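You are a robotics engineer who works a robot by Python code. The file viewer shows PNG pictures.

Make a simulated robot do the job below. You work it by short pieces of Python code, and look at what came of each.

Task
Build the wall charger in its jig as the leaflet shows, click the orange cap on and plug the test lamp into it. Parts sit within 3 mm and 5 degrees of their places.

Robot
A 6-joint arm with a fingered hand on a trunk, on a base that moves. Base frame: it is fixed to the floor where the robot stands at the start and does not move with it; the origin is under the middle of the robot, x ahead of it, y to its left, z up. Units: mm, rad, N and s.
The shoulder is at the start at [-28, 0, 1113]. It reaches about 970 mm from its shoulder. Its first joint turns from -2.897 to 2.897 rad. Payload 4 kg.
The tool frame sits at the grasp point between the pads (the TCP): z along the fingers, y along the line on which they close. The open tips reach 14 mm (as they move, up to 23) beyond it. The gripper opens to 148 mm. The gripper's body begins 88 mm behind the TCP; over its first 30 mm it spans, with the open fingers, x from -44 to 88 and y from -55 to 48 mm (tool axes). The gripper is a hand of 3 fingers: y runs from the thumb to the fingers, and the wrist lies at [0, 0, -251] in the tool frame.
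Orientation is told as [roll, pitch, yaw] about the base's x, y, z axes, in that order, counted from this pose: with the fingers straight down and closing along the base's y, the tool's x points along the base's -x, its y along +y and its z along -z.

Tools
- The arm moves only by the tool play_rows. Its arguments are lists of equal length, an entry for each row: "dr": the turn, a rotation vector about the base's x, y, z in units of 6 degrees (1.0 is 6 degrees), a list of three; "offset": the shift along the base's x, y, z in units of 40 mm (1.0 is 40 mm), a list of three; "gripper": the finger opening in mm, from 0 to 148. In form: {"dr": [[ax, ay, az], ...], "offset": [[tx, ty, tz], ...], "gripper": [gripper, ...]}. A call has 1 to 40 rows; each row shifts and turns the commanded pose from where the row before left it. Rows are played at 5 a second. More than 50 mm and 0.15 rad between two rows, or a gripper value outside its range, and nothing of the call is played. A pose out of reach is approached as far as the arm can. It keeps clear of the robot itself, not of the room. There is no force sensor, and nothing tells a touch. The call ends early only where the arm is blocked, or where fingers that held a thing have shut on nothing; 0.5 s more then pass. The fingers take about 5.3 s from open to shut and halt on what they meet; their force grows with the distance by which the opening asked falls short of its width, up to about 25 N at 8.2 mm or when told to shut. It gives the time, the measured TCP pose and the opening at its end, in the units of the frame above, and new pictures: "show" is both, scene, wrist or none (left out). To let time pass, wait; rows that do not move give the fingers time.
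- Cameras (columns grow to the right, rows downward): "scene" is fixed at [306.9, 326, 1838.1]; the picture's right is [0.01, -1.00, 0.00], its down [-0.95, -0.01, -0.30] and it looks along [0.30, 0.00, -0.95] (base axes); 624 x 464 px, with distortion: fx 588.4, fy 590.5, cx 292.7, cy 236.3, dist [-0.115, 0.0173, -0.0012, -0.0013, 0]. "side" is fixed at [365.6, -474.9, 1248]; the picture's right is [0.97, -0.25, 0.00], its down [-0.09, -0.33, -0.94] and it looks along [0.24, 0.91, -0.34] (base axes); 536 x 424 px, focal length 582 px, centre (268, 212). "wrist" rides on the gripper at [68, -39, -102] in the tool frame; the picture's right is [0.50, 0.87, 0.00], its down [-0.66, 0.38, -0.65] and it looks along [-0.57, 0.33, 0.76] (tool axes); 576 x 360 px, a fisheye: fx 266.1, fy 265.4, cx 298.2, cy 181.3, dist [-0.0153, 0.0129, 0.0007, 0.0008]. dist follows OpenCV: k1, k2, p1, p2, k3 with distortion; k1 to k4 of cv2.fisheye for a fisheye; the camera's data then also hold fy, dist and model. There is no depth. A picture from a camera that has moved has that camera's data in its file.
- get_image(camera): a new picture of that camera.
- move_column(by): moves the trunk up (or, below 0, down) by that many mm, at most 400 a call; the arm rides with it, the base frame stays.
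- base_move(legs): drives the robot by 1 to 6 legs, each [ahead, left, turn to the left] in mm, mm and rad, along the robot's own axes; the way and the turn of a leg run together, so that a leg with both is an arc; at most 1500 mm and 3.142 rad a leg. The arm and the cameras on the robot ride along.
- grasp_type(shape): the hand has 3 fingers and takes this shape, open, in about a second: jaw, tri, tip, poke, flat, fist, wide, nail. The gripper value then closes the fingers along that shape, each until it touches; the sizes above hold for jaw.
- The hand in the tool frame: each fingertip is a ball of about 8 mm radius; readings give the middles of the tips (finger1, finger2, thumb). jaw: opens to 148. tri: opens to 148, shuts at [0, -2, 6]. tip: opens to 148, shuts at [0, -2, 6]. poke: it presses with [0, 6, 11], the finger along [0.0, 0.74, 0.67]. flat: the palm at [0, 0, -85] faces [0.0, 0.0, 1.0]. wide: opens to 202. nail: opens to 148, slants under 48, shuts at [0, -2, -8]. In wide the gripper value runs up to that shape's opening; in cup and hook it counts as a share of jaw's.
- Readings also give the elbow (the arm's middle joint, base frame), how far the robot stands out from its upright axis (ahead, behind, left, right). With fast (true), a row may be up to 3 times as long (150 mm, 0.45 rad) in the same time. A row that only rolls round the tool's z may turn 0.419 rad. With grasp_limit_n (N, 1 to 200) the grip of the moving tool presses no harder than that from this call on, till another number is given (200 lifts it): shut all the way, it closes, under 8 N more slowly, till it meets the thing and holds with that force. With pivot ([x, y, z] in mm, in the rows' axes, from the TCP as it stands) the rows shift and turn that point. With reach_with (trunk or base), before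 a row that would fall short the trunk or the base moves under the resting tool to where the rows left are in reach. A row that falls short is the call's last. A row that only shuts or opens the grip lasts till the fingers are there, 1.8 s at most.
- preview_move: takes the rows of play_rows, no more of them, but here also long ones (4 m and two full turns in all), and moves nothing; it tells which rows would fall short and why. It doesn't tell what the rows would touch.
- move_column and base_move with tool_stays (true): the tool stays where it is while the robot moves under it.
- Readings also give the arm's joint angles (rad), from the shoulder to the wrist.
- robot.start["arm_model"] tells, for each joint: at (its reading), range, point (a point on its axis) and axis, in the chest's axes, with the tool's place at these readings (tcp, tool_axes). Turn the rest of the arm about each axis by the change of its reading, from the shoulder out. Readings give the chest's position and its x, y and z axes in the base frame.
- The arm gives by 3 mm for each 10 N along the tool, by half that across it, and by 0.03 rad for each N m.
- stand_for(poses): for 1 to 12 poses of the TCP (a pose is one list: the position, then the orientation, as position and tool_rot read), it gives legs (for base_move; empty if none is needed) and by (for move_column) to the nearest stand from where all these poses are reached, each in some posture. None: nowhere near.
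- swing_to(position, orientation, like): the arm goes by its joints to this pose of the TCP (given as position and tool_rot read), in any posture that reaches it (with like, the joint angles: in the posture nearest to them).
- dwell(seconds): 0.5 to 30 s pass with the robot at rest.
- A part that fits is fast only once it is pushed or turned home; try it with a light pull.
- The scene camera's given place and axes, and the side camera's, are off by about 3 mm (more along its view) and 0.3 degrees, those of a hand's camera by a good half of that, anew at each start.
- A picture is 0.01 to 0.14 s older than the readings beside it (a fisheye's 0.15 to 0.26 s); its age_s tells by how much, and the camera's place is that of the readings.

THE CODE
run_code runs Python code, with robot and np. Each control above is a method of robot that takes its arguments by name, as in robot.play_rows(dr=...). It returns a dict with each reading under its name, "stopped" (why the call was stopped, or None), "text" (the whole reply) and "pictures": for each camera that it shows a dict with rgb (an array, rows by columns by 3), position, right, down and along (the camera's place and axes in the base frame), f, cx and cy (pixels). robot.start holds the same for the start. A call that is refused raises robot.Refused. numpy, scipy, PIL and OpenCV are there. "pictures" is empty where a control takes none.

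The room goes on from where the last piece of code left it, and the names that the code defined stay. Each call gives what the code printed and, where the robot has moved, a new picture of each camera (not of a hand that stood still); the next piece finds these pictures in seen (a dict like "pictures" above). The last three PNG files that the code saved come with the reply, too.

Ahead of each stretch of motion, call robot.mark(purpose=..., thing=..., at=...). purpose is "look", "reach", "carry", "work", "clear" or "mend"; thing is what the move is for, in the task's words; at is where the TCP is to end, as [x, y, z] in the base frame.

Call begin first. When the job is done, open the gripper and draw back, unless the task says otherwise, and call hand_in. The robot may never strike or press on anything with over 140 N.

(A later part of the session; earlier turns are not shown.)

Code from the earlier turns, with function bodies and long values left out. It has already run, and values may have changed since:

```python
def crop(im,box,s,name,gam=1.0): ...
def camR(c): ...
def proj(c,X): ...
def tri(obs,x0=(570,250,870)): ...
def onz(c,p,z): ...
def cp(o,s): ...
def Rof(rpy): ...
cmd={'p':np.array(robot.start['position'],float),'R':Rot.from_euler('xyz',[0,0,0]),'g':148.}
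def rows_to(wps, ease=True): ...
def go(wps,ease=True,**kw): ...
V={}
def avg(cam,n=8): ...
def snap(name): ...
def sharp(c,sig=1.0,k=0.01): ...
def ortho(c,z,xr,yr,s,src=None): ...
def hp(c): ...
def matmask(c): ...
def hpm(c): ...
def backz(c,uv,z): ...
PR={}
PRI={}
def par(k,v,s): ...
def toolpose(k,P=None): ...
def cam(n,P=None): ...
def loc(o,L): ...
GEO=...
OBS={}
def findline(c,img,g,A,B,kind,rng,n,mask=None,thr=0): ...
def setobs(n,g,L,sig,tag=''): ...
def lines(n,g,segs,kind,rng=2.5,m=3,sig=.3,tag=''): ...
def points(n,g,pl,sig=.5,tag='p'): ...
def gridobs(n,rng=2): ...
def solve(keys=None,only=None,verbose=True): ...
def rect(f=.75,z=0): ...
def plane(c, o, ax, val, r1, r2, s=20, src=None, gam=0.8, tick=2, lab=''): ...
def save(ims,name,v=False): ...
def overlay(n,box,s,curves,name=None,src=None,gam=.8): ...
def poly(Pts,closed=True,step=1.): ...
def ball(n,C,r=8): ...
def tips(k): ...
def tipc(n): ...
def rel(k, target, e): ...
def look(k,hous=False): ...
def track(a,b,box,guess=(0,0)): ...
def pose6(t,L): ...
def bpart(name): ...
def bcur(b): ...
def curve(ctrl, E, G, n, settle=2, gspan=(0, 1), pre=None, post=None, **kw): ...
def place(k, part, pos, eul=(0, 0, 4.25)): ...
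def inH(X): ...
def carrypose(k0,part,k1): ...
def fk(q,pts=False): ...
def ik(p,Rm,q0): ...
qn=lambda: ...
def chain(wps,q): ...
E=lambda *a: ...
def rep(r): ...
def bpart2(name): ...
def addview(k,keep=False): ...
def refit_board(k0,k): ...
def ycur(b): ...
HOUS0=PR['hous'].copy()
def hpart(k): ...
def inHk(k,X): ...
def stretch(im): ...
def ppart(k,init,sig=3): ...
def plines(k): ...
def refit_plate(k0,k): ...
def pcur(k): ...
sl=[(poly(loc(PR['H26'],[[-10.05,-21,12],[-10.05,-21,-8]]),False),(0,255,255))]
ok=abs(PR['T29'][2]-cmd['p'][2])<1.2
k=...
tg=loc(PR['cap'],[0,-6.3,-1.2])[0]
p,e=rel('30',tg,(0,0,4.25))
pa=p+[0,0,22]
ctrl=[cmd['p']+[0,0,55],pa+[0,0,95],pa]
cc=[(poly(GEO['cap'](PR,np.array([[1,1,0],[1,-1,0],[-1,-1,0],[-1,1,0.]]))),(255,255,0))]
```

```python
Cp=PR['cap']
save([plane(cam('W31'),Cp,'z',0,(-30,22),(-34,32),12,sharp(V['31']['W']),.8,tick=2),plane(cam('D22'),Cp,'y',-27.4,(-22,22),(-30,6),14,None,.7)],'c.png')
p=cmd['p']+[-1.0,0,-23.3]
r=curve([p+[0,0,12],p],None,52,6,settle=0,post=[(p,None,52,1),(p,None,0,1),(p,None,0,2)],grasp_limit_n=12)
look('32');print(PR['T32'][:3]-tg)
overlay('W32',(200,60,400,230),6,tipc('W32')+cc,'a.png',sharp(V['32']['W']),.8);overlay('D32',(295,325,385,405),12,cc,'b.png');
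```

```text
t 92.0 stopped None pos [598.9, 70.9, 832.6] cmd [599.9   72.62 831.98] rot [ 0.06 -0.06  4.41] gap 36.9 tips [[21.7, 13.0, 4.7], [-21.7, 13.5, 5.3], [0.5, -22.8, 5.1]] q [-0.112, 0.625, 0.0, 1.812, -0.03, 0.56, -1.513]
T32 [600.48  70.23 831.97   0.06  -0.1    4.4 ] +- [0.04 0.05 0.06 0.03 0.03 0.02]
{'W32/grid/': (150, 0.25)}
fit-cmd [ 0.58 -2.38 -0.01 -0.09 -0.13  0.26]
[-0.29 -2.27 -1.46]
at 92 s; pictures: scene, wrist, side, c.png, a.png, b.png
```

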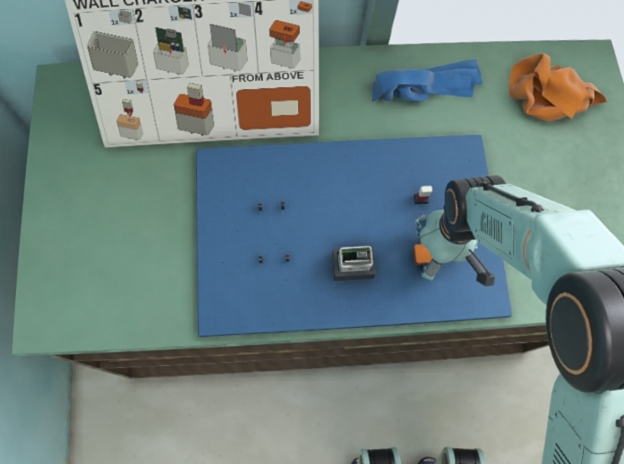

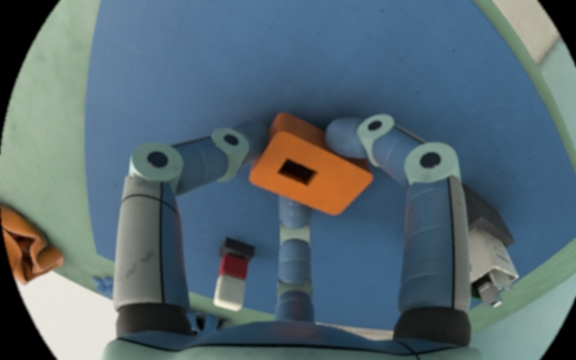

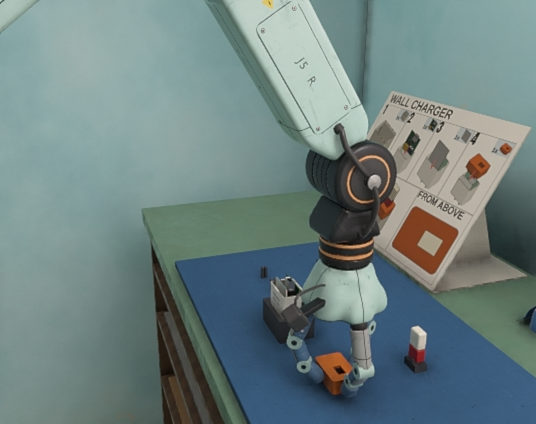

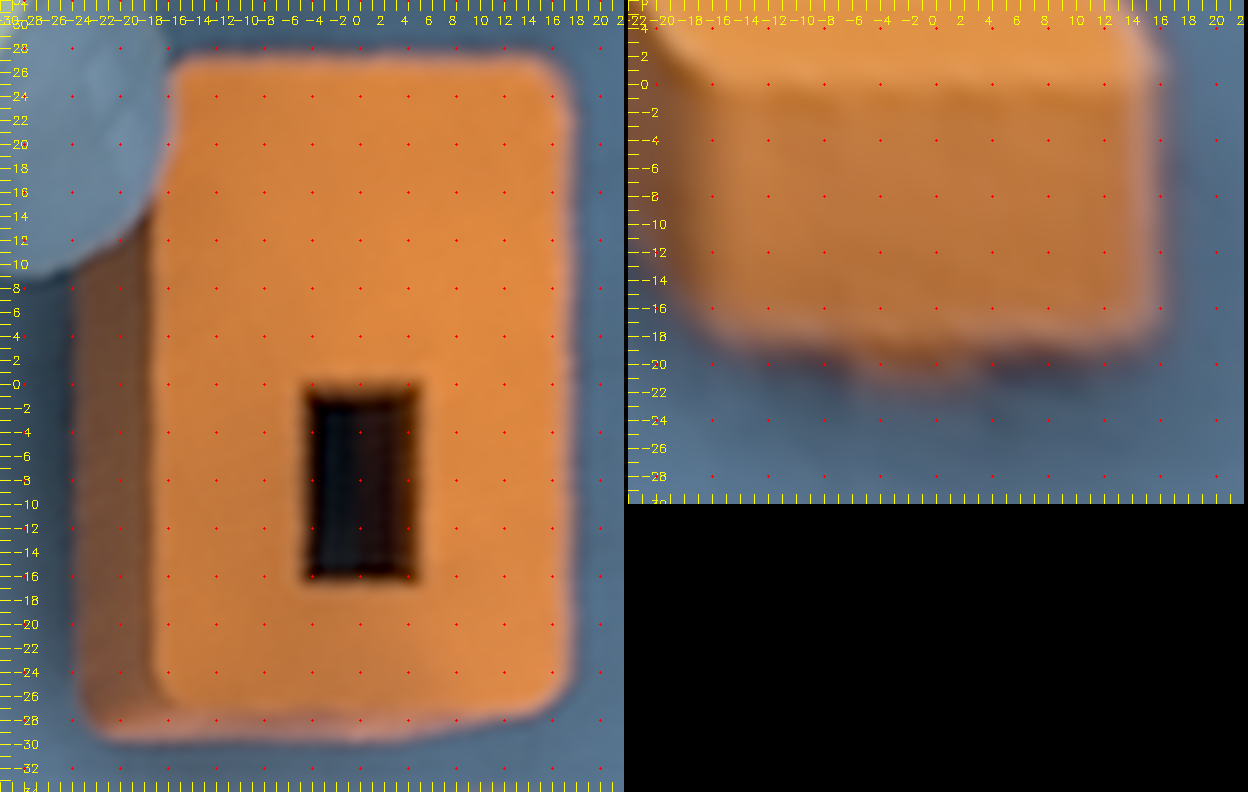

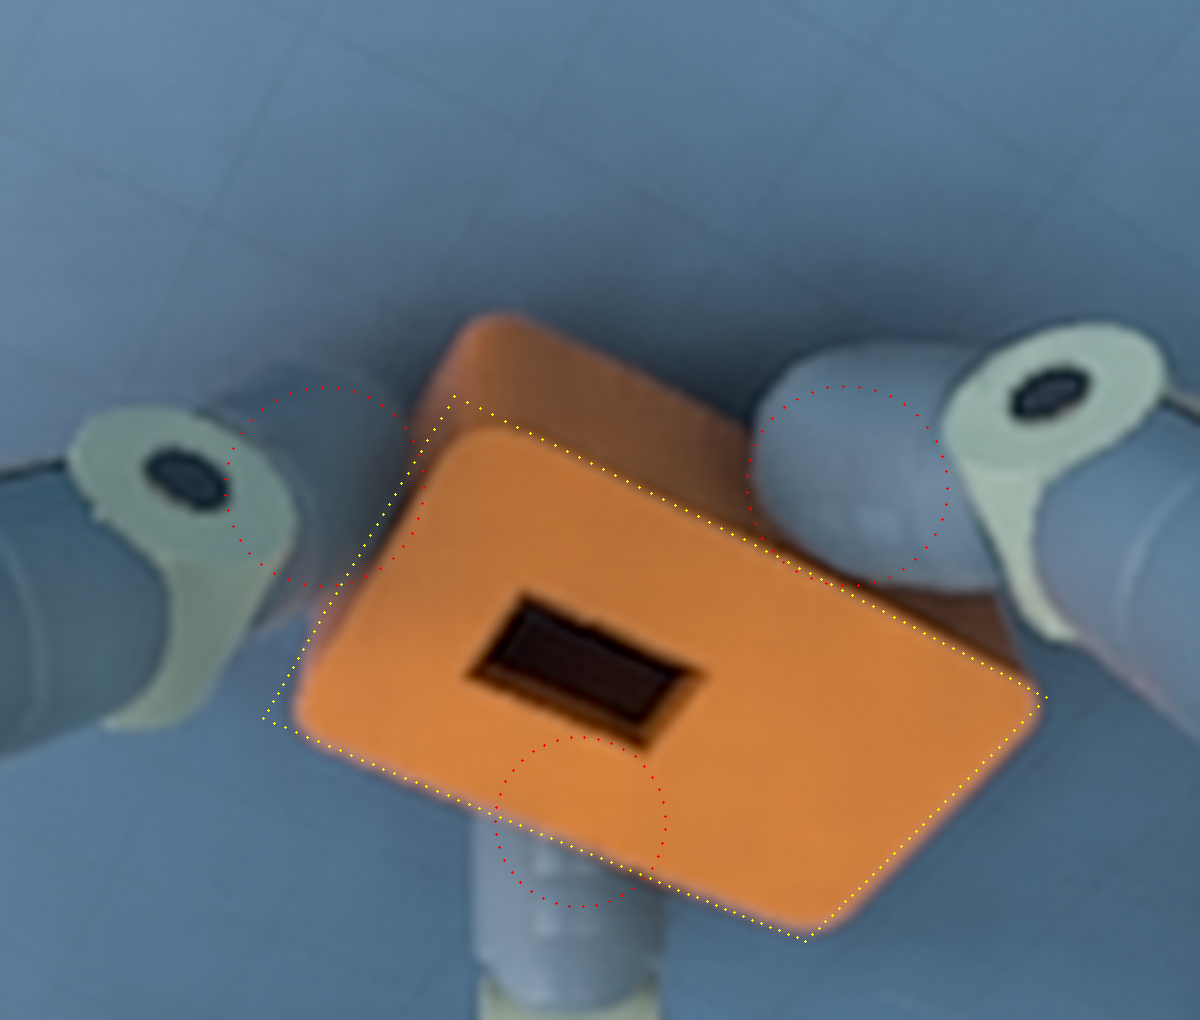

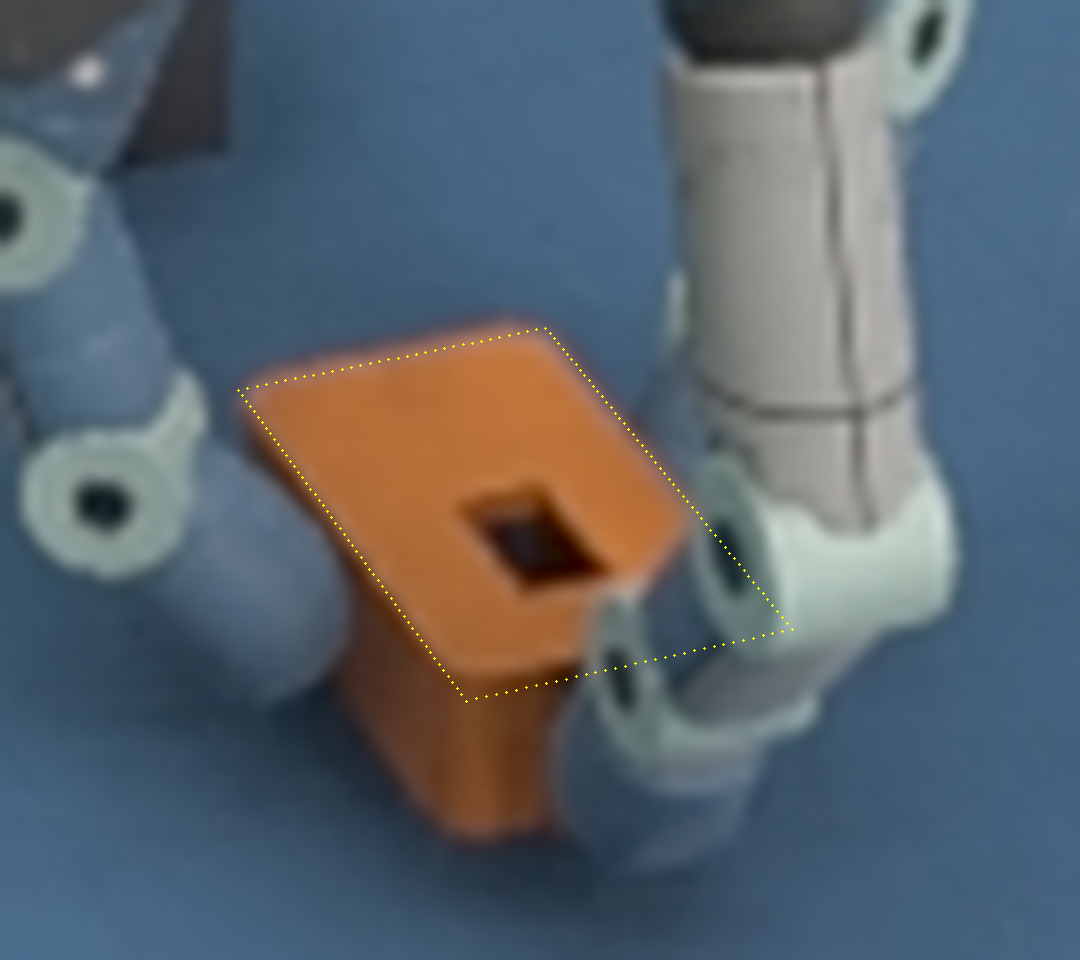

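```python
robot.mark(purpose='carry',thing='orange cap',at=[580,208,890])
r=curve([cmd['p']+[0,0,16]],None,None,5,settle=3)
look('33')
par('cg',[17.4,27.3,18.2, 0,-8.2,4.9,8.4],[.2,.2,.3,.3,.3,.3,.3])
def cpart(k,init,sig=3):
    n='C'+k;par(n,init,sig)
    GEO[n]=lambda P,U:pose6(P[n],U*P['cg'][:3])
    GEO[n+'h']=lambda P,U:pose6(P[n],U*[P['cg'][5],P['cg'][6],1]+[P['cg'][3],P['cg'][4],0])
def clines(k,rng,side=True):
    n='C'+k
    lines('W'+k,n,[((-1,-.8,0),(-1,-.1,0)),((1,-.8,0),(1,.8,0)),((-.7,1,0),(.7,1,0)),((-1,-.75,-1),(-1,-.1,-1))],'e',rng,sig=.3);lines('W'+k,n+'h',rect(.7),'e',min(rng,2),2,sig=.4)
    if side: lines('D'+k,n,[((-1,-.8,0),(-1,.8,0)),((1,0,0),(1,.8,0)),((-.7,1,0),(.7,1,0)),((-1,-.8,-1),(-1,-.2,-1))],'e',min(rng,2.5),sig=.25)
cpart('31',np.r_[Cp[0],Cp[1],Cp[3],0,0,Cp[2]],[1,1,1,.2,.5,1]);clines('31',2,False)
solve(['C31','cg'],lambda o:o[1][:3]=='C31')
cpart('32',np.r_[Cp[0],Cp[1]+.5,Cp[3]+.7,-1.5,0,Cp[2]])
for rng in(4,2): clines('32',rng);solve(['C32'],lambda o:o[1][:3]=='C32',rng==2)
cpart('33',carrypose('32','C32','33'));print(PR['C33'])
for rng in(5,3,2): clines('33',rng);solve(['C33'],lambda o:o[1][:3]=='C33',rng==2)
sq=np.array([[1,1,0],[1,-1,0],[-1,-1,0],[-1,1,0.]])
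def ccur(k): return [(poly(GEO['C'+k](PR,sq)),(255,255,0)),(poly(GEO['C'+k](PR,sq-[0,0,1])),(0,255,255)),(poly(GEO['C'+k+'h'](PR,sq)),(255,255,0))]
overlay('W33',(200,80,400,230),6,ccur('33'),'a.png',sharp(V['33']['W']),.8);overlay('D33',(295,315,385,405),10,ccur('33'),'b.png');
```

```text
t 93.7 stopped None pos [600.4, 72.6, 847.3] cmd [599.9   72.62 847.98] rot [ 0.06 -0.06  4.41] gap 36.9 tips [[21.7, 13.0, 4.7], [-21.7, 13.5, 5.3], [0.5, -22.8, 5.1]] q [-0.113, 0.593, 0.0, 1.815, -0.028, 0.588, -1.511]
T33 [600.44  71.05 847.23   0.06  -0.11   4.4 ] +- [0.05 0.05 0.07 0.03 0.03 0.02]
{'W33/grid/': (175, 0.26)}
fit-cmd [ 0.54 -1.57 -0.76 -0.09 -0.14  0.26]
C31 [600.49  78.76 834.57   0.02  -0.08   4.27] +- [0.33 0.36 0.62 0.2  0.35 0.4 ]
cg [17.35 27.35 18.14 -0.05 -8.32  4.77  8.14] +- [0.12 0.18 0.27 0.13 0.22 0.12 0.11]
{'W31/C31/e': (12, 0.05), 'W31/C31h/e': (8, 0.1)}
C32 [599.55  79.95 835.46  -1.06  -0.14   4.4 ] +- [0.2  0.18 0.31 0.42 0.28 0.34]
{'W32/C32/e': (12, 0.14), 'W32/C32h/e': (8, 0.28), 'D32/C32/e': (12, 0.16)}
[599.51  80.76 850.71  -1.06  -0.15   4.4 ]
C33 [599.47  80.87 850.7   -1.11  -0.17   4.39] +- [0.2  0.18 0.31 0.42 0.28 0.34]
{'W33/C33/e': (12, 0.14), 'W33/C33h/e': (8, 0.34), 'D33/C33/e': (12, 0.24)}
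at 94 s; pictures: scene, wrist, side, a.png, b.png
```

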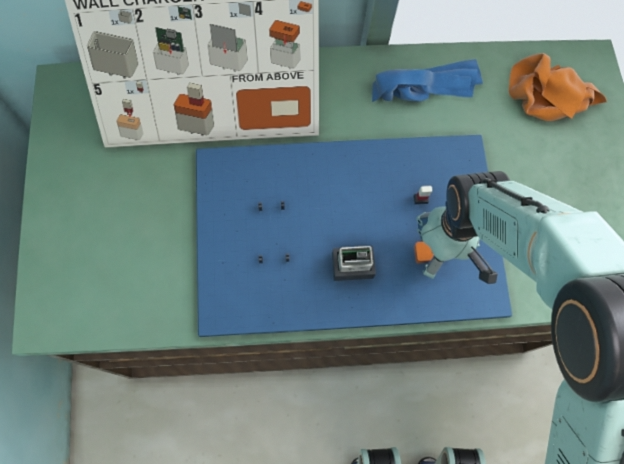

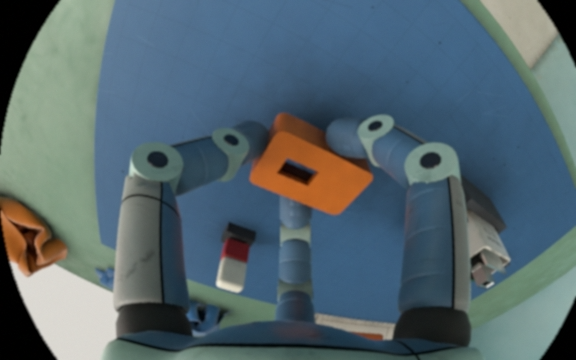

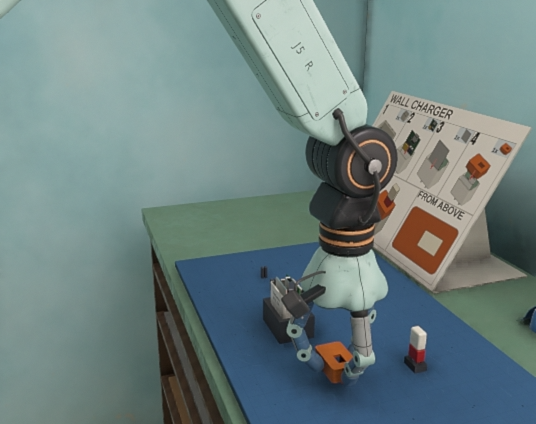

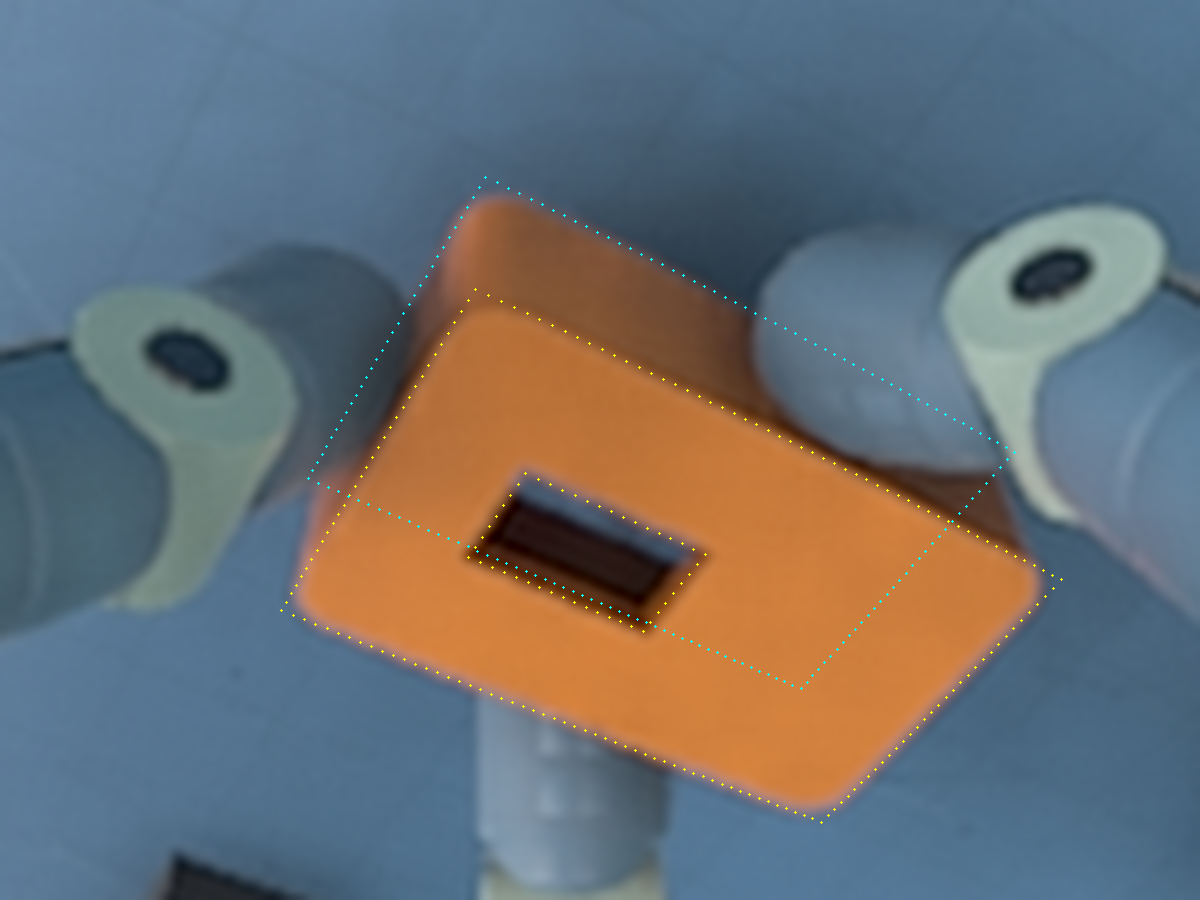

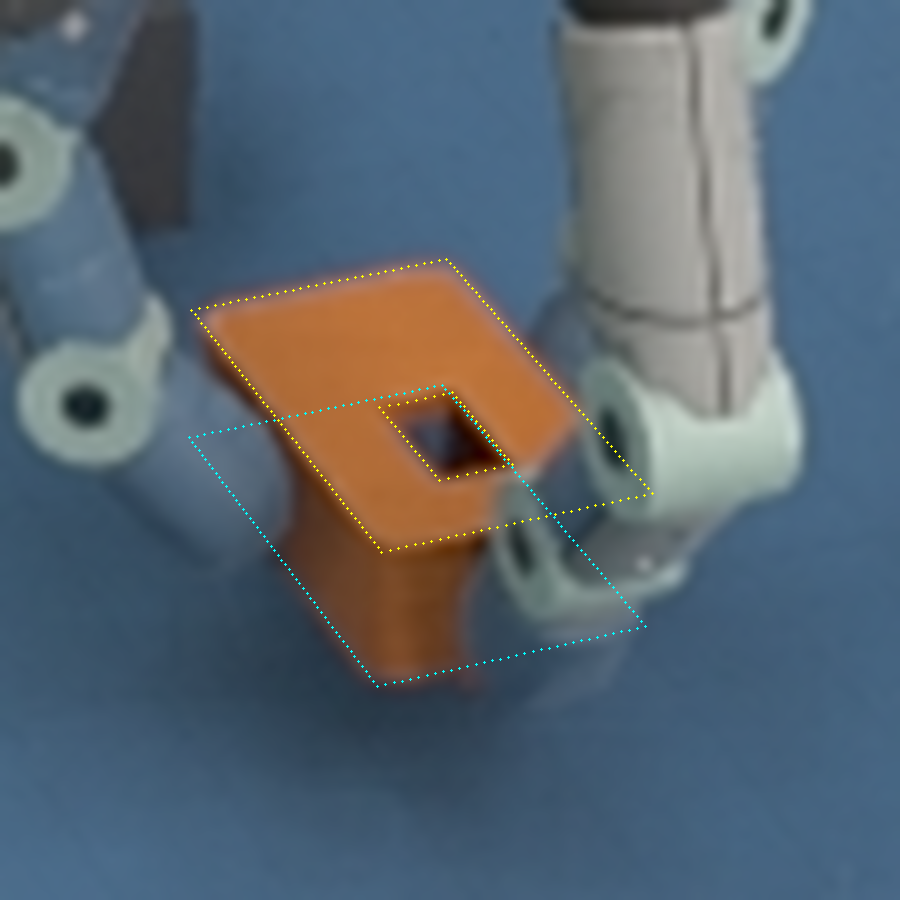

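```python
p,R=place('33','C33',loc(PR['H26'],[0,0,18.1+20])[0],(0,0,4.3));p=p+[0,-.8,-1];print(p,R.as_euler('xyz',degrees=True))
ctrl=[cmd['p']+[0,0,85],p+[0,-40,45],p+[0,0,28],p]
Pts=curve(ctrl,R,None,18,preview=True);print(inH(Pts+[-1,9.8+27,3.5-24])[5:])
r=curve(ctrl,R,None,18,settle=3)
look('34')
cpart('34',carrypose('33','C33','34'),[.4,.4,.4,.4,.4,.4]);print(PR['C34'])
for rng in(3,2): clines('34',rng);solve(['C34'],lambda o:o[1][:3]=='C34',rng==2)
print(inHk('26',GEO['C34'](PR,sq-[0,0,1])))
def hcur(k): return [(poly(loc(PR['H'+k],sq*[17.35,27.35,1])),(255,0,255))]
overlay('W34',(200,40,400,230),6,ccur('34')+hcur('26'),'a.png',sharp(V['34']['W']),.8);overlay('D34',(250,235,330,325),11,ccur('34')+hcur('26'),'b.png');
```

```text
[580.15 208.9  908.61] [1.26 0.2  4.05]
every row is in reach
fingertips at the last pose, as now bent (base frame): [[557.0, 220.0, 905.0], [601.0, 223.0, 905.0], [582.0, 186.0, 904.0]]
[[  8.96 -92.9    4.13]
 [  7.6  -80.48  17.08]
 [  6.04 -65.05  27.73]
 [  4.48 -47.82  35.4 ]
 [  3.1  -30.29  39.83]
 [  2.04 -13.93  41.15]
 [  1.35   0.08  39.79]
 [  1.    11.05  36.4 ]
 [  0.91  18.82  31.71]
 [  0.94  23.68  26.52]
 [  1.02  26.26  21.54]
 [  1.07  27.31  17.41]
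 [  1.08  27.57  14.64]
 [  1.08  27.59  13.65]]
t 98.0 stopped None pos [578.2, 208.7, 907.5] cmd [580.15 208.9  908.61] rot [1.2  0.17 4.35] gap 36.1 tips [[20.9, 14.0, 5.6], [-21.7, 13.5, 5.3], [0.5, -22.8, 5.1]] q [-0.38, 0.513, 0.0, 1.754, -0.045, 0.738, -1.236]
T34 [579.87 208.42 908.47   1.29   0.2    4.31] +- [0.08 0.08 0.07 0.03 0.04 0.02]
{'W34/grid/': (198, 0.26)}
fit-cmd [-0.29 -0.48 -0.14  0.04 -0.    0.26]
[578.93 218.16 912.15   0.13   0.14   4.3 ]
C34 [579.09 218.17 912.27   0.83  -0.11   3.94] +- [0.14 0.14 0.2  0.27 0.23 0.26]
{'W34/C34/e': (12, 0.17), 'W34/C34h/e': (8, 0.56), 'D34/C34/e': (11, 0.24)}
[[ 16.97  27.81  20.15]
 [ 16.54 -26.88  19.35]
 [-18.16 -26.61  19.29]
 [-17.72  28.09  20.08]]
at 98 s; pictures: scene, wrist, side, a.png, b.png
```

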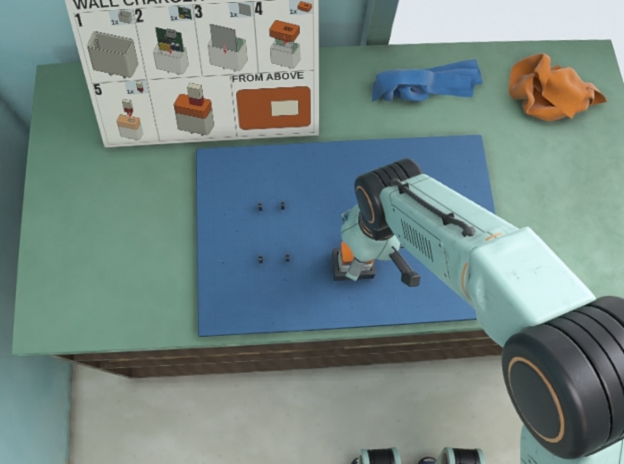

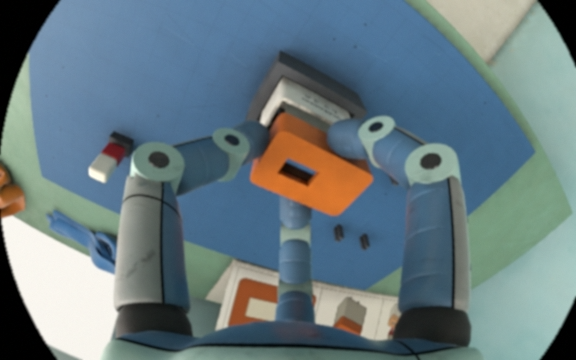

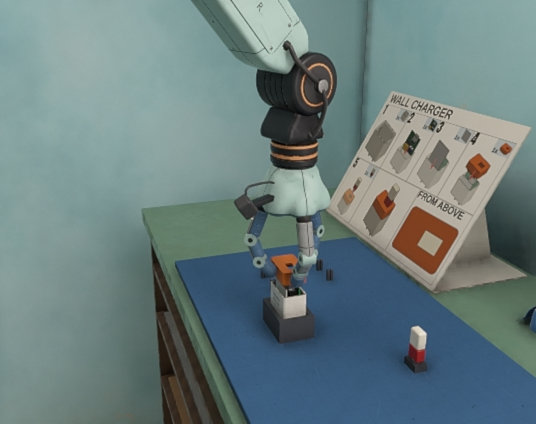

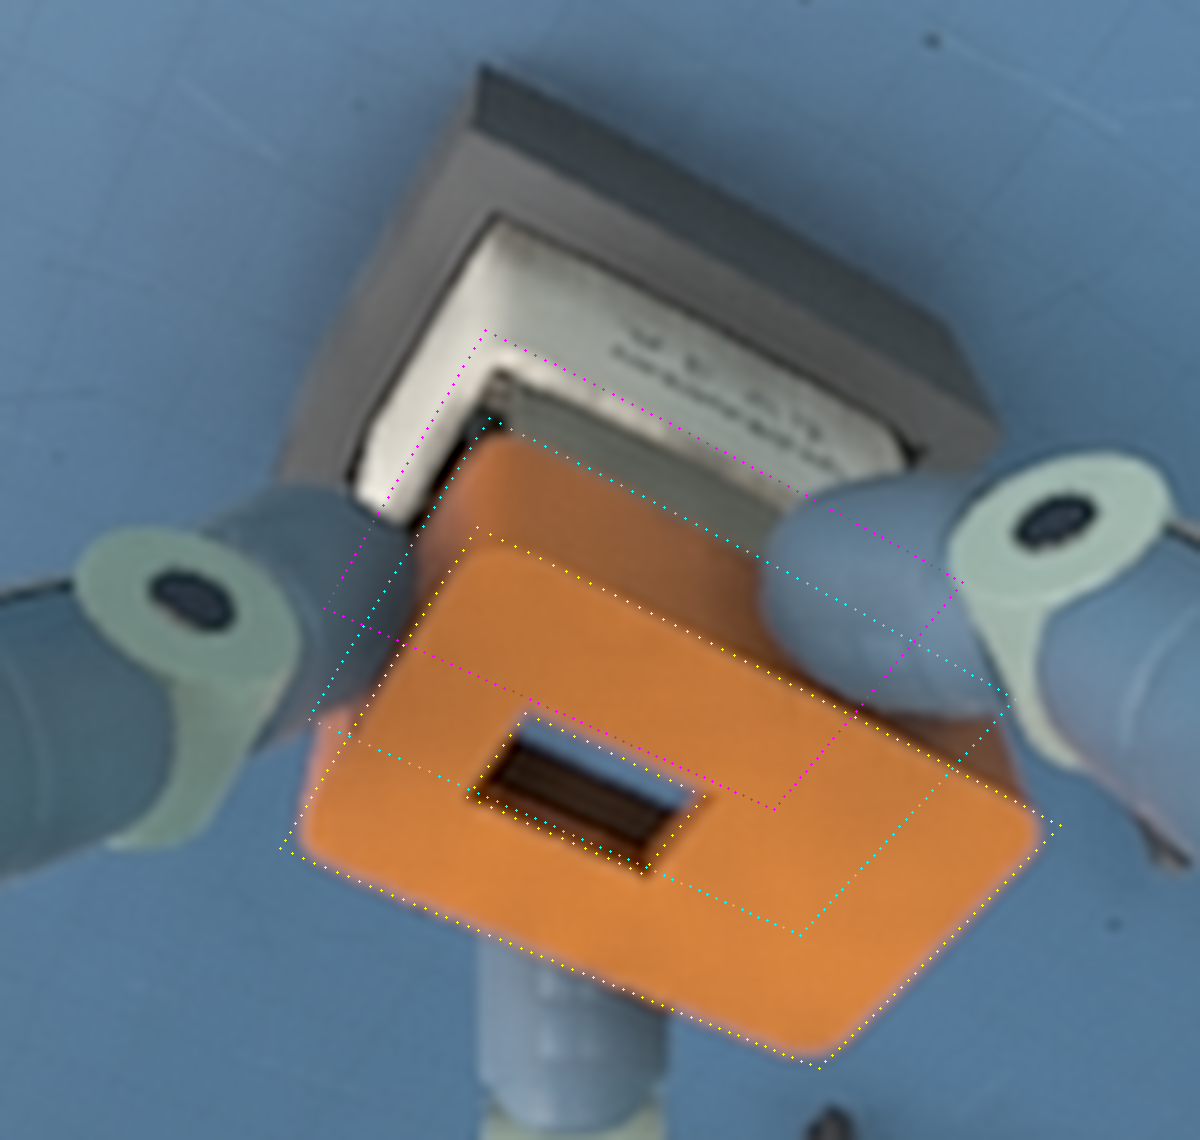

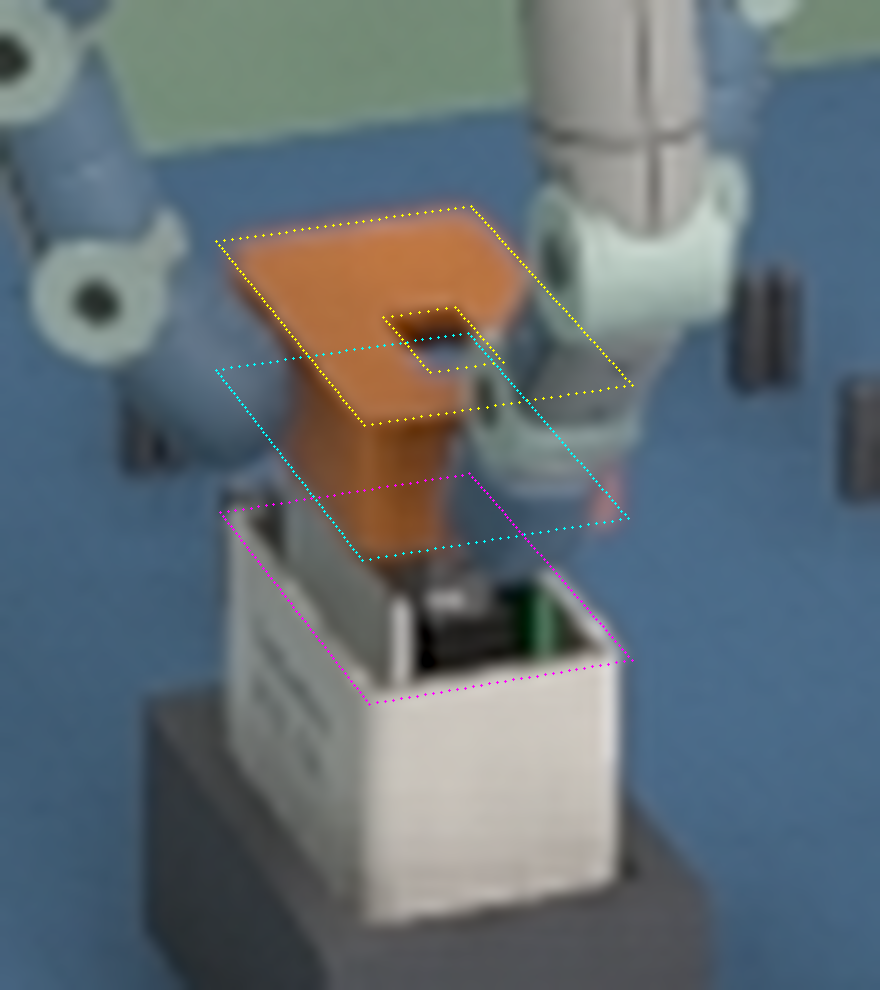

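```python
def fitH(k):
    hpart(k);n='H'+k;a=14.9/HOUS0[4];b=24.9/HOUS0[5]
    lines('W'+k,n,[((-a,-.75,0),(-a,0.1,0)),((-.7,-b,0),(0,-b,0))],'e',2,sig=.35);lines('D'+k,n,[((-1,-.8,0),(-1,.8,0)),((-.6,-1,0),(.8,-1,0))],'+',1.5,sig=.25)
    PRI[n][0][:]=PR['H26'];PRI[n][1][:]=[.4,.4,.4,.1];solve([n],lambda o:o[1]==n)
fitH('34');print(track(V['26']['D'],V['34']['D'],(270,300,310,318)))
t=(PR['C34']+PRI['C34'][0])/2;print(inHk('34',pose6(t,(sq-[0,0,1])*PR['cg'][:3])))
p,R=place('34',t,loc(PR['H34'],[0,0,18.1+8])[0],(0,0,PR['H34'][2]));print(p-cmd['p'],R.as_euler('xyz',degrees=True))
r=curve([p+[0,0,10],p+[0,0,5],p],R,None,6,settle=3)
look('35')
cpart('35',carrypose('34','C34','35'),[.4,.4,.4,.6,.6,.6]);print(PR['C35'])
def clines2(k,rng):
    clines(k,rng);OBS.pop(('W'+k,'C'+k+'h','e'),None)
for rng in(3,2): clines2('35',rng);solve(['C35'],lambda o:o[1][:3]=='C35',rng==2)
print(inHk('34',GEO['C35'](PR,sq-[0,0,1])))
overlay('W35',(200,40,400,230),6,ccur('35')+hcur('34'),'a.png',sharp(V['35']['W']),.8);overlay('D35',(255,245,325,325),13,[],'b.png');
```

```text
H34 [579.44 217.84   4.51 874.33] +- [0.13 0.12 0.35 0.09]
{'W34/H34/e': (6, 0.24), 'D34/H34/+': (6, 0.28)}
[ 0.13 -0.    1.02]
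[[ 17.13  27.74  19.97]
 [ 16.76 -26.96  19.51]
 [-17.94 -26.72  19.52]
 [-17.57  27.98  19.98]]
[  0.5   -0.35 -11.7 ] [0.78 0.19 4.44]
t 99.9 stopped None pos [580.6, 208.9, 897.9] cmd [580.65 208.55 896.9 ] rot [0.86 0.17 4.41] gap 36.1 tips [[20.9, 14.0, 5.6], [-21.7, 13.5, 5.3], [0.5, -22.8, 5.1]] q [-0.382, 0.534, 0.0, 1.752, -0.058, 0.723, -1.225]
T35 [580.76 207.75 898.1    0.81   0.25   4.31] +- [0.07 0.08 0.06 0.02 0.03 0.02]
{'W35/grid/': (207, 0.27)}
fit-cmd [ 0.1  -0.8   1.2   0.04  0.06 -0.13]
[579.99 217.53 901.82   0.35  -0.06   3.94]
C35 [579.9  217.65 901.88   0.71  -0.21   4.12] +- [0.15 0.22 0.22 0.42 0.27 0.33]
{'W35/C35/e': (11, 0.11), 'D35/C35/e': (9, 0.24)}
[[ 18.04  27.23   9.81]
 [ 17.67 -27.47   9.13]
 [-17.03 -27.23   9.01]
 [-16.65  27.47   9.69]]
at 100 s; pictures: scene, wrist, side, a.png, b.png
```

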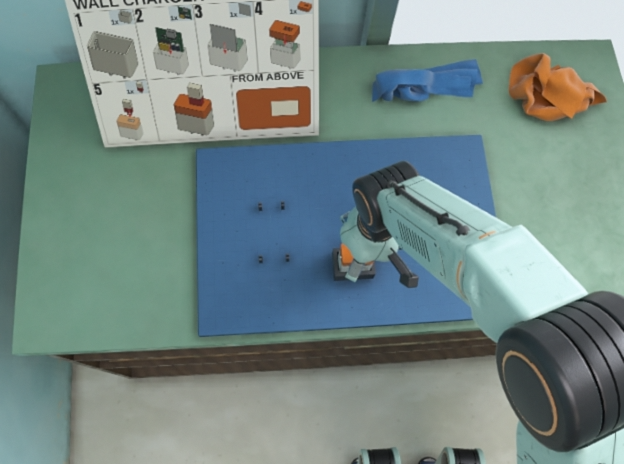

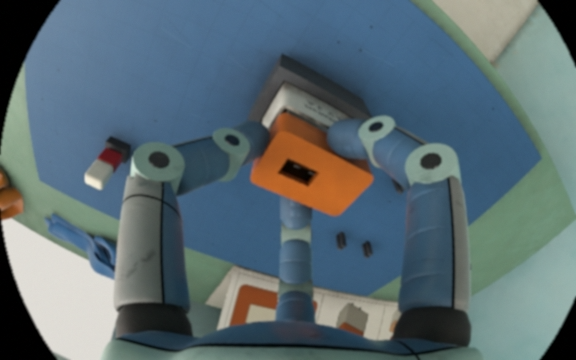

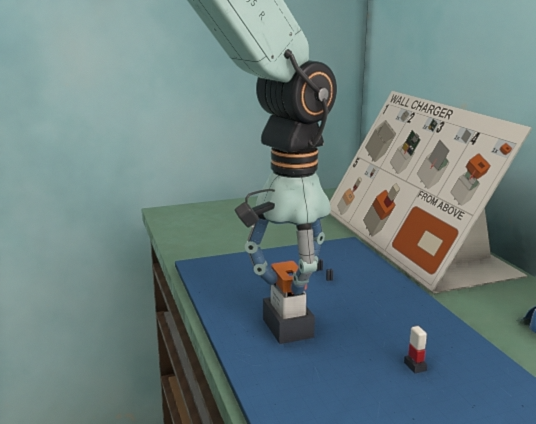

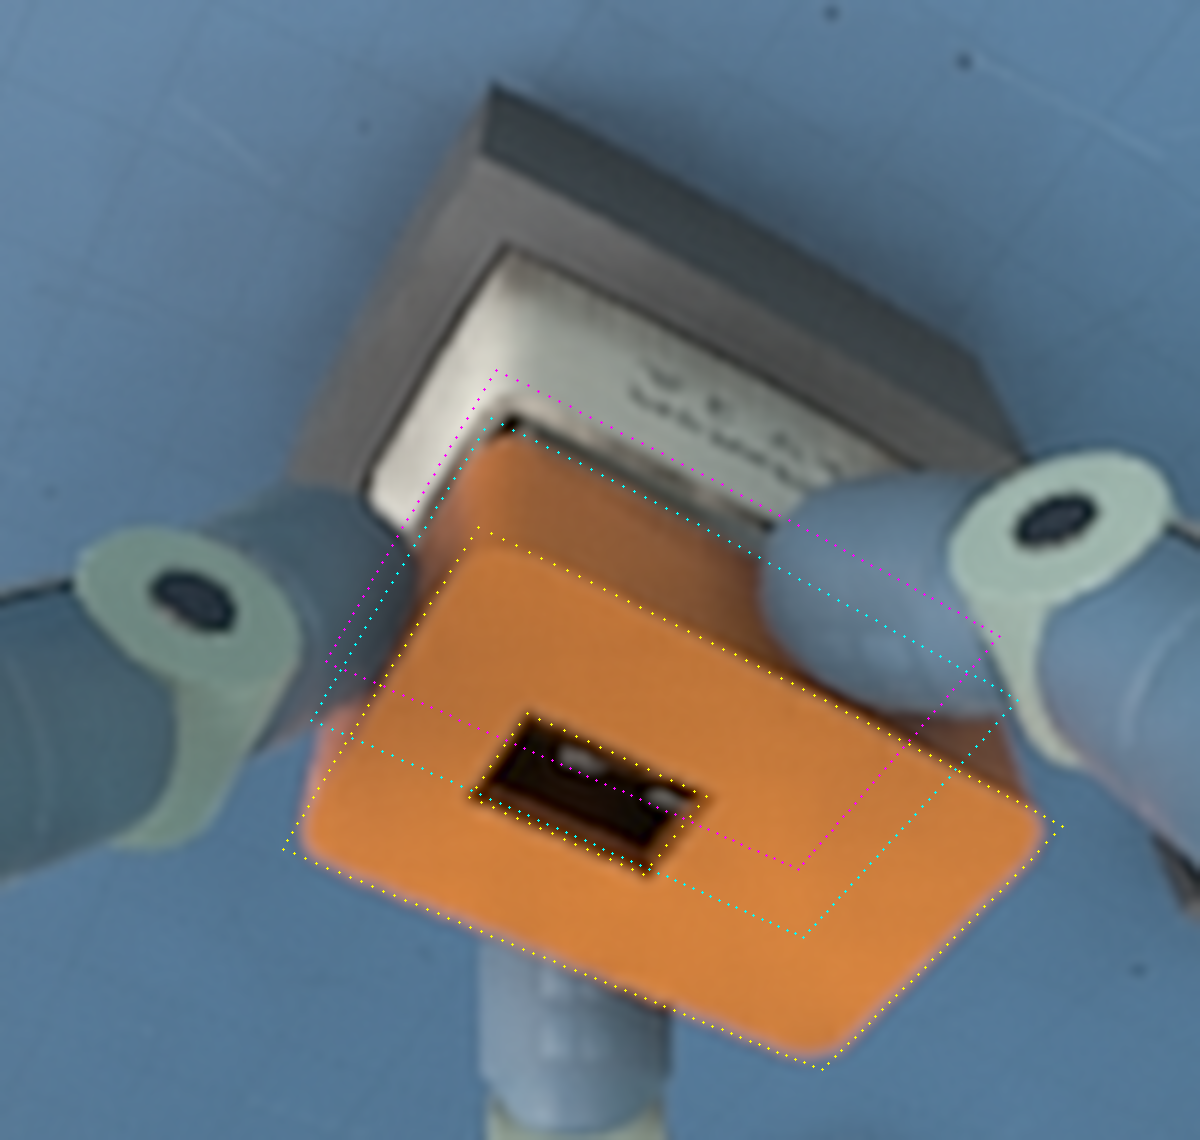

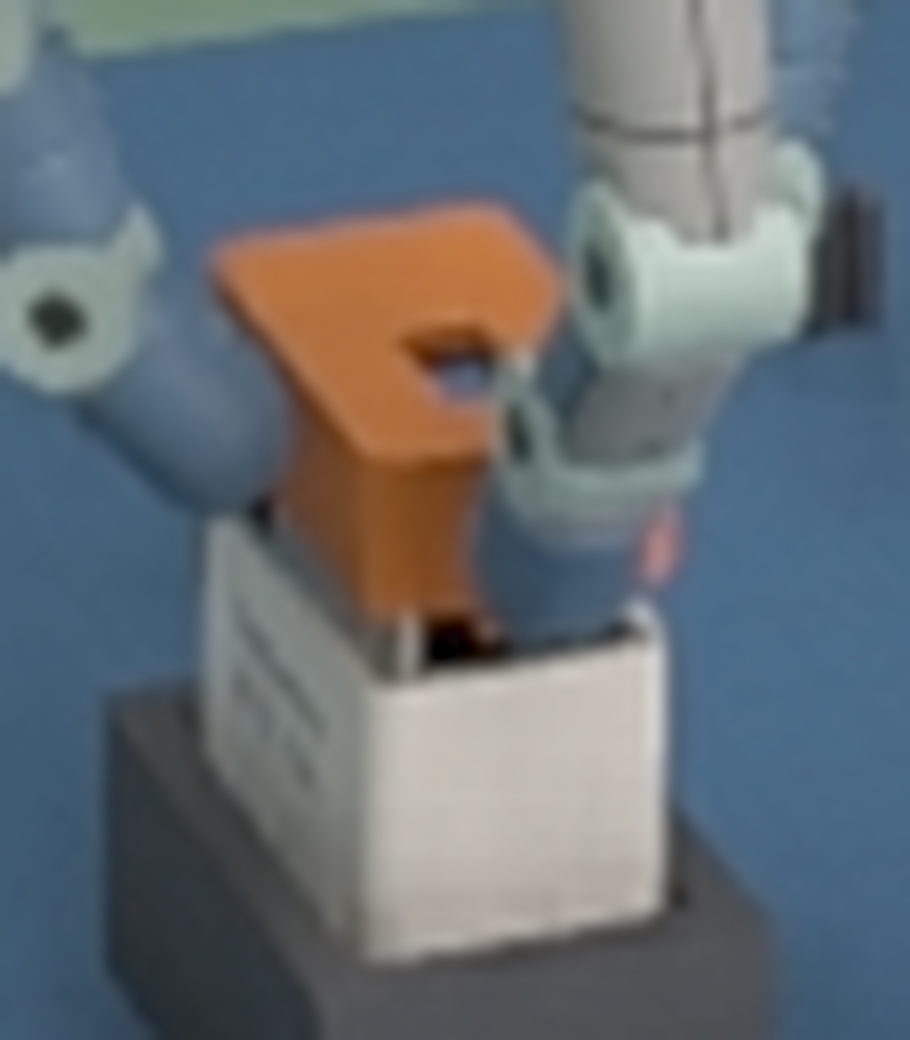

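```python
def inhand(a,b): print('in hand',[track(V[a]['W'],V[b]['W'],bx) for bx in[(246,168,266,190),(322,200,350,220),(364,114,388,136)]])
inhand('34','35')
t=PR['C35'].copy();t[3]=.5;t[4]=-.1
p,R=place('35',t,loc(PR['H34'],[.15,0,18.1+3])[0],(0,0,4.35));print(p-cmd['p'],R.as_euler('xyz',degrees=True))
r=curve([p+[0,0,6],p+[0,0,3],p],R,None,5,settle=3)
def capcheck(k0,k):
    look(k);cpart(k,carrypose(k0,'C'+k0,k),[.5,.5,1,1,1,.6]);inhand(k0,k)
    for rng in(3,2):
        clines2(k,rng);solve(['C'+k],lambda o:o[1]=='C'+k,rng==2)
    print(inHk('34',GEO['C'+k](PR,sq-[0,0,1])))
    overlay('W'+k,(200,40,400,230),5,ccur(k)+hcur('34'),'a.png',sharp(V[k]['W']),.8);overlay('D'+k,(255,245,325,325),13,[],'b.png')
capcheck('35','36')
```

```text
in hand [array([0.42, 0.21, 1.  ]), array([0.46, 0.36, 1.  ]), array([ 0.13, -0.11,  1.01])]
[-0.27  0.17 -6.36] [0.28 0.29 4.67]
t 101.6 stopped None pos [580.1, 208.1, 890.7] cmd [580.38 208.72 890.54] rot [0.4  0.23 4.93] gap 36.5 tips [[21.9, 13.0, 4.5], [-21.7, 13.5, 5.3], [0.5, -22.8, 5.1]] q [-0.386, 0.548, 0.0, 1.752, -0.072, 0.712, -1.22]
T36 [580.69 207.97 890.74   0.33   0.29   4.81] +- [0.07 0.07 0.06 0.02 0.03 0.02]
{'W36/grid/': (210, 0.29)}
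fit-cmd [ 0.31 -0.75  0.2   0.05  0.    0.14]
in hand [array([-0.53, -0.03,  1.01]), array([-0.06,  0.81,  1.01]), array([-0.37, -0.33,  1.  ])]
C36 [579.48 217.46 894.96   0.89  -0.12   4.58] +- [0.18 0.25 0.28 0.55 0.29 0.36]
{'W36/C36/e': (12, 0.28), 'D36/C36/e': (12, 0.34)}
[[ 17.36  27.27   2.96]
 [ 17.43 -27.42   2.11]
 [-17.27 -27.47   2.03]
 [-17.34  27.23   2.88]]
at 102 s; pictures: scene, wrist, side, a.png, b.png
```

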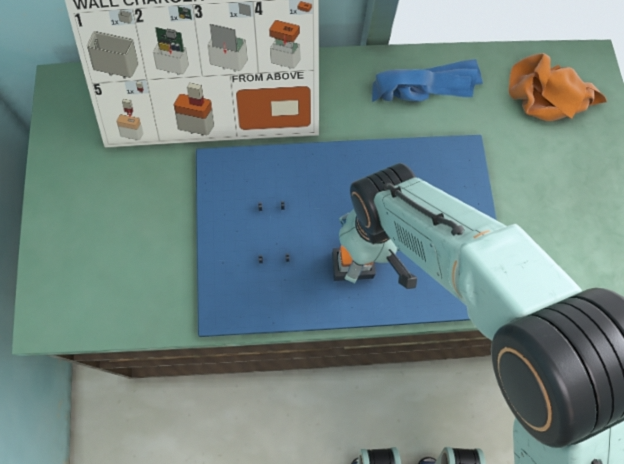

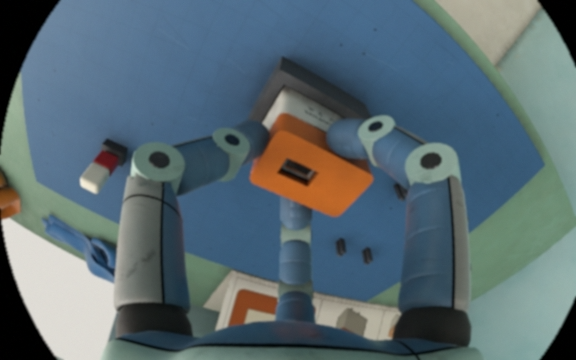

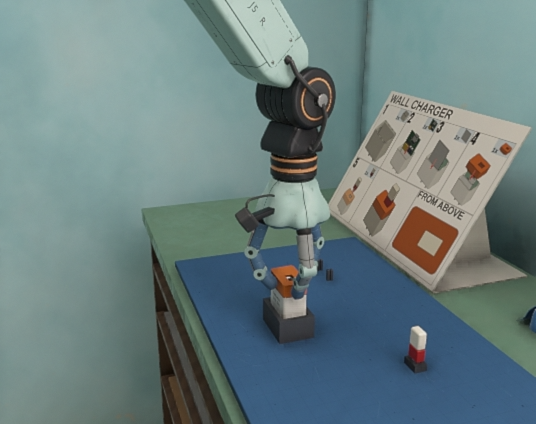

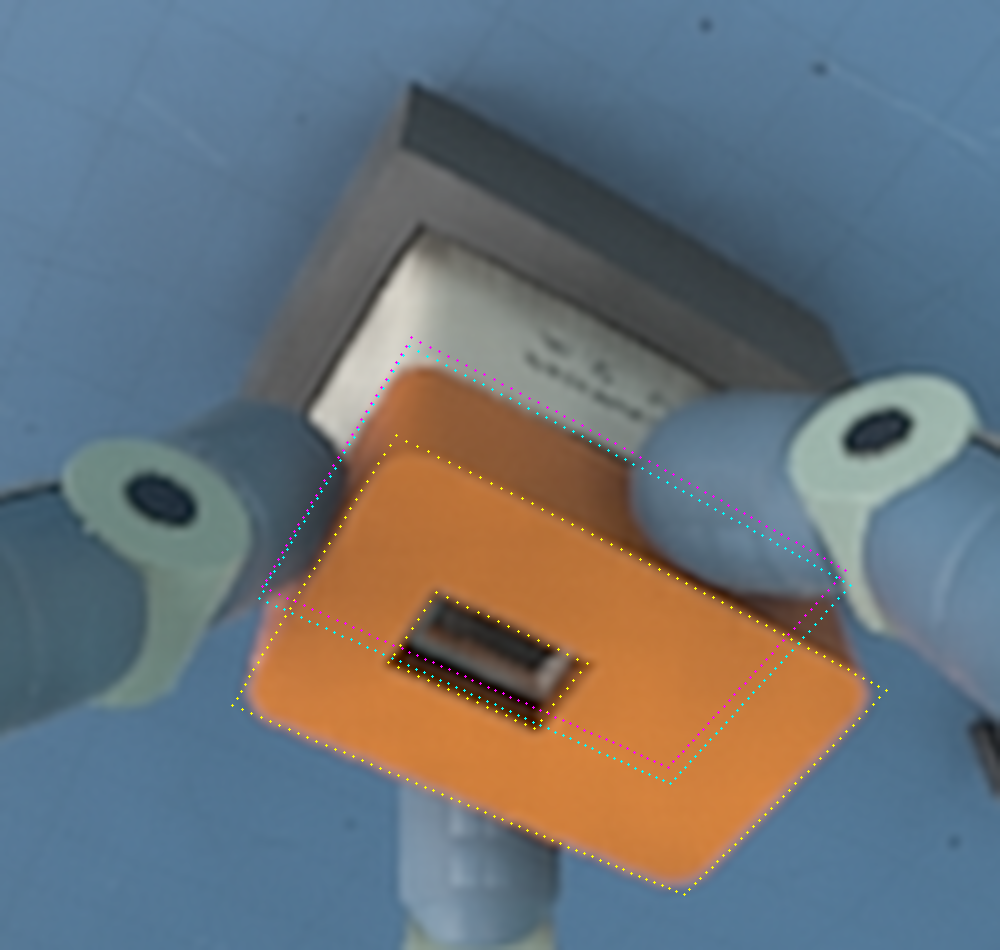

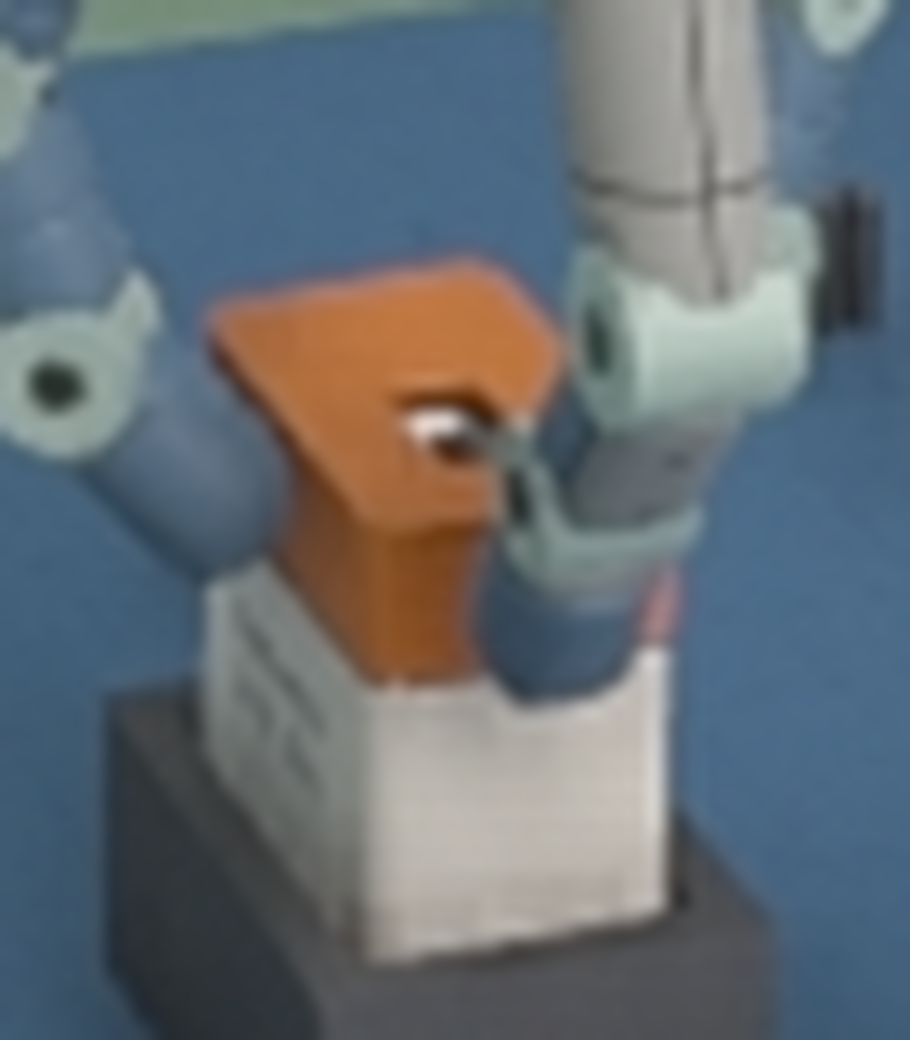

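```python
p36=cmd['p'].copy();p=p36+[0,0,-7.5]
robot.mark(purpose='work',thing='orange cap',at=(p36+[0,0,-2.5]).tolist())
r=curve([p],E(-.4,0,0)*cmd['R'],None,7,settle=3)
capcheck('36','37')
```

```text
t 103.7 stopped None pos [581.1, 208.3, 889.6] cmd [580.38 208.72 883.04] rot [0.06 0.17 4.93] gap 37.1 tips [[22.2, 13.8, 4.5], [-21.7, 14.1, 5.0], [0.5, -22.8, 5.1]] q [-0.387, 0.555, 0.0, 1.749, -0.082, 0.71, -1.21]
T37 [580.69 207.74 888.35  -0.04   0.22   4.85] +- [0.06 0.07 0.06 0.02 0.03 0.02]
{'W37/grid/': (211, 0.26)}
fit-cmd [ 0.31 -0.99  5.31  0.08 -0.1   0.18]
in hand [array([0.62, 1.59, 1.01]), array([0.48, 1.23, 1.01]), array([0.61, 0.35, 1.  ])]
C37 [580.02 217.81 892.91   0.7   -0.56   5.27] +- [0.18 0.25 0.28 0.55 0.29 0.36]
{'W37/C37/e': (12, 0.23), 'D37/C37/e': (12, 0.22)}
[[ 17.73  27.73   0.95]
 [ 18.46 -26.96   0.28]
 [-16.23 -27.42  -0.06]
 [-16.96  27.27   0.61]]
at 104 s; pictures: scene, wrist, side, a.png, b.png
```

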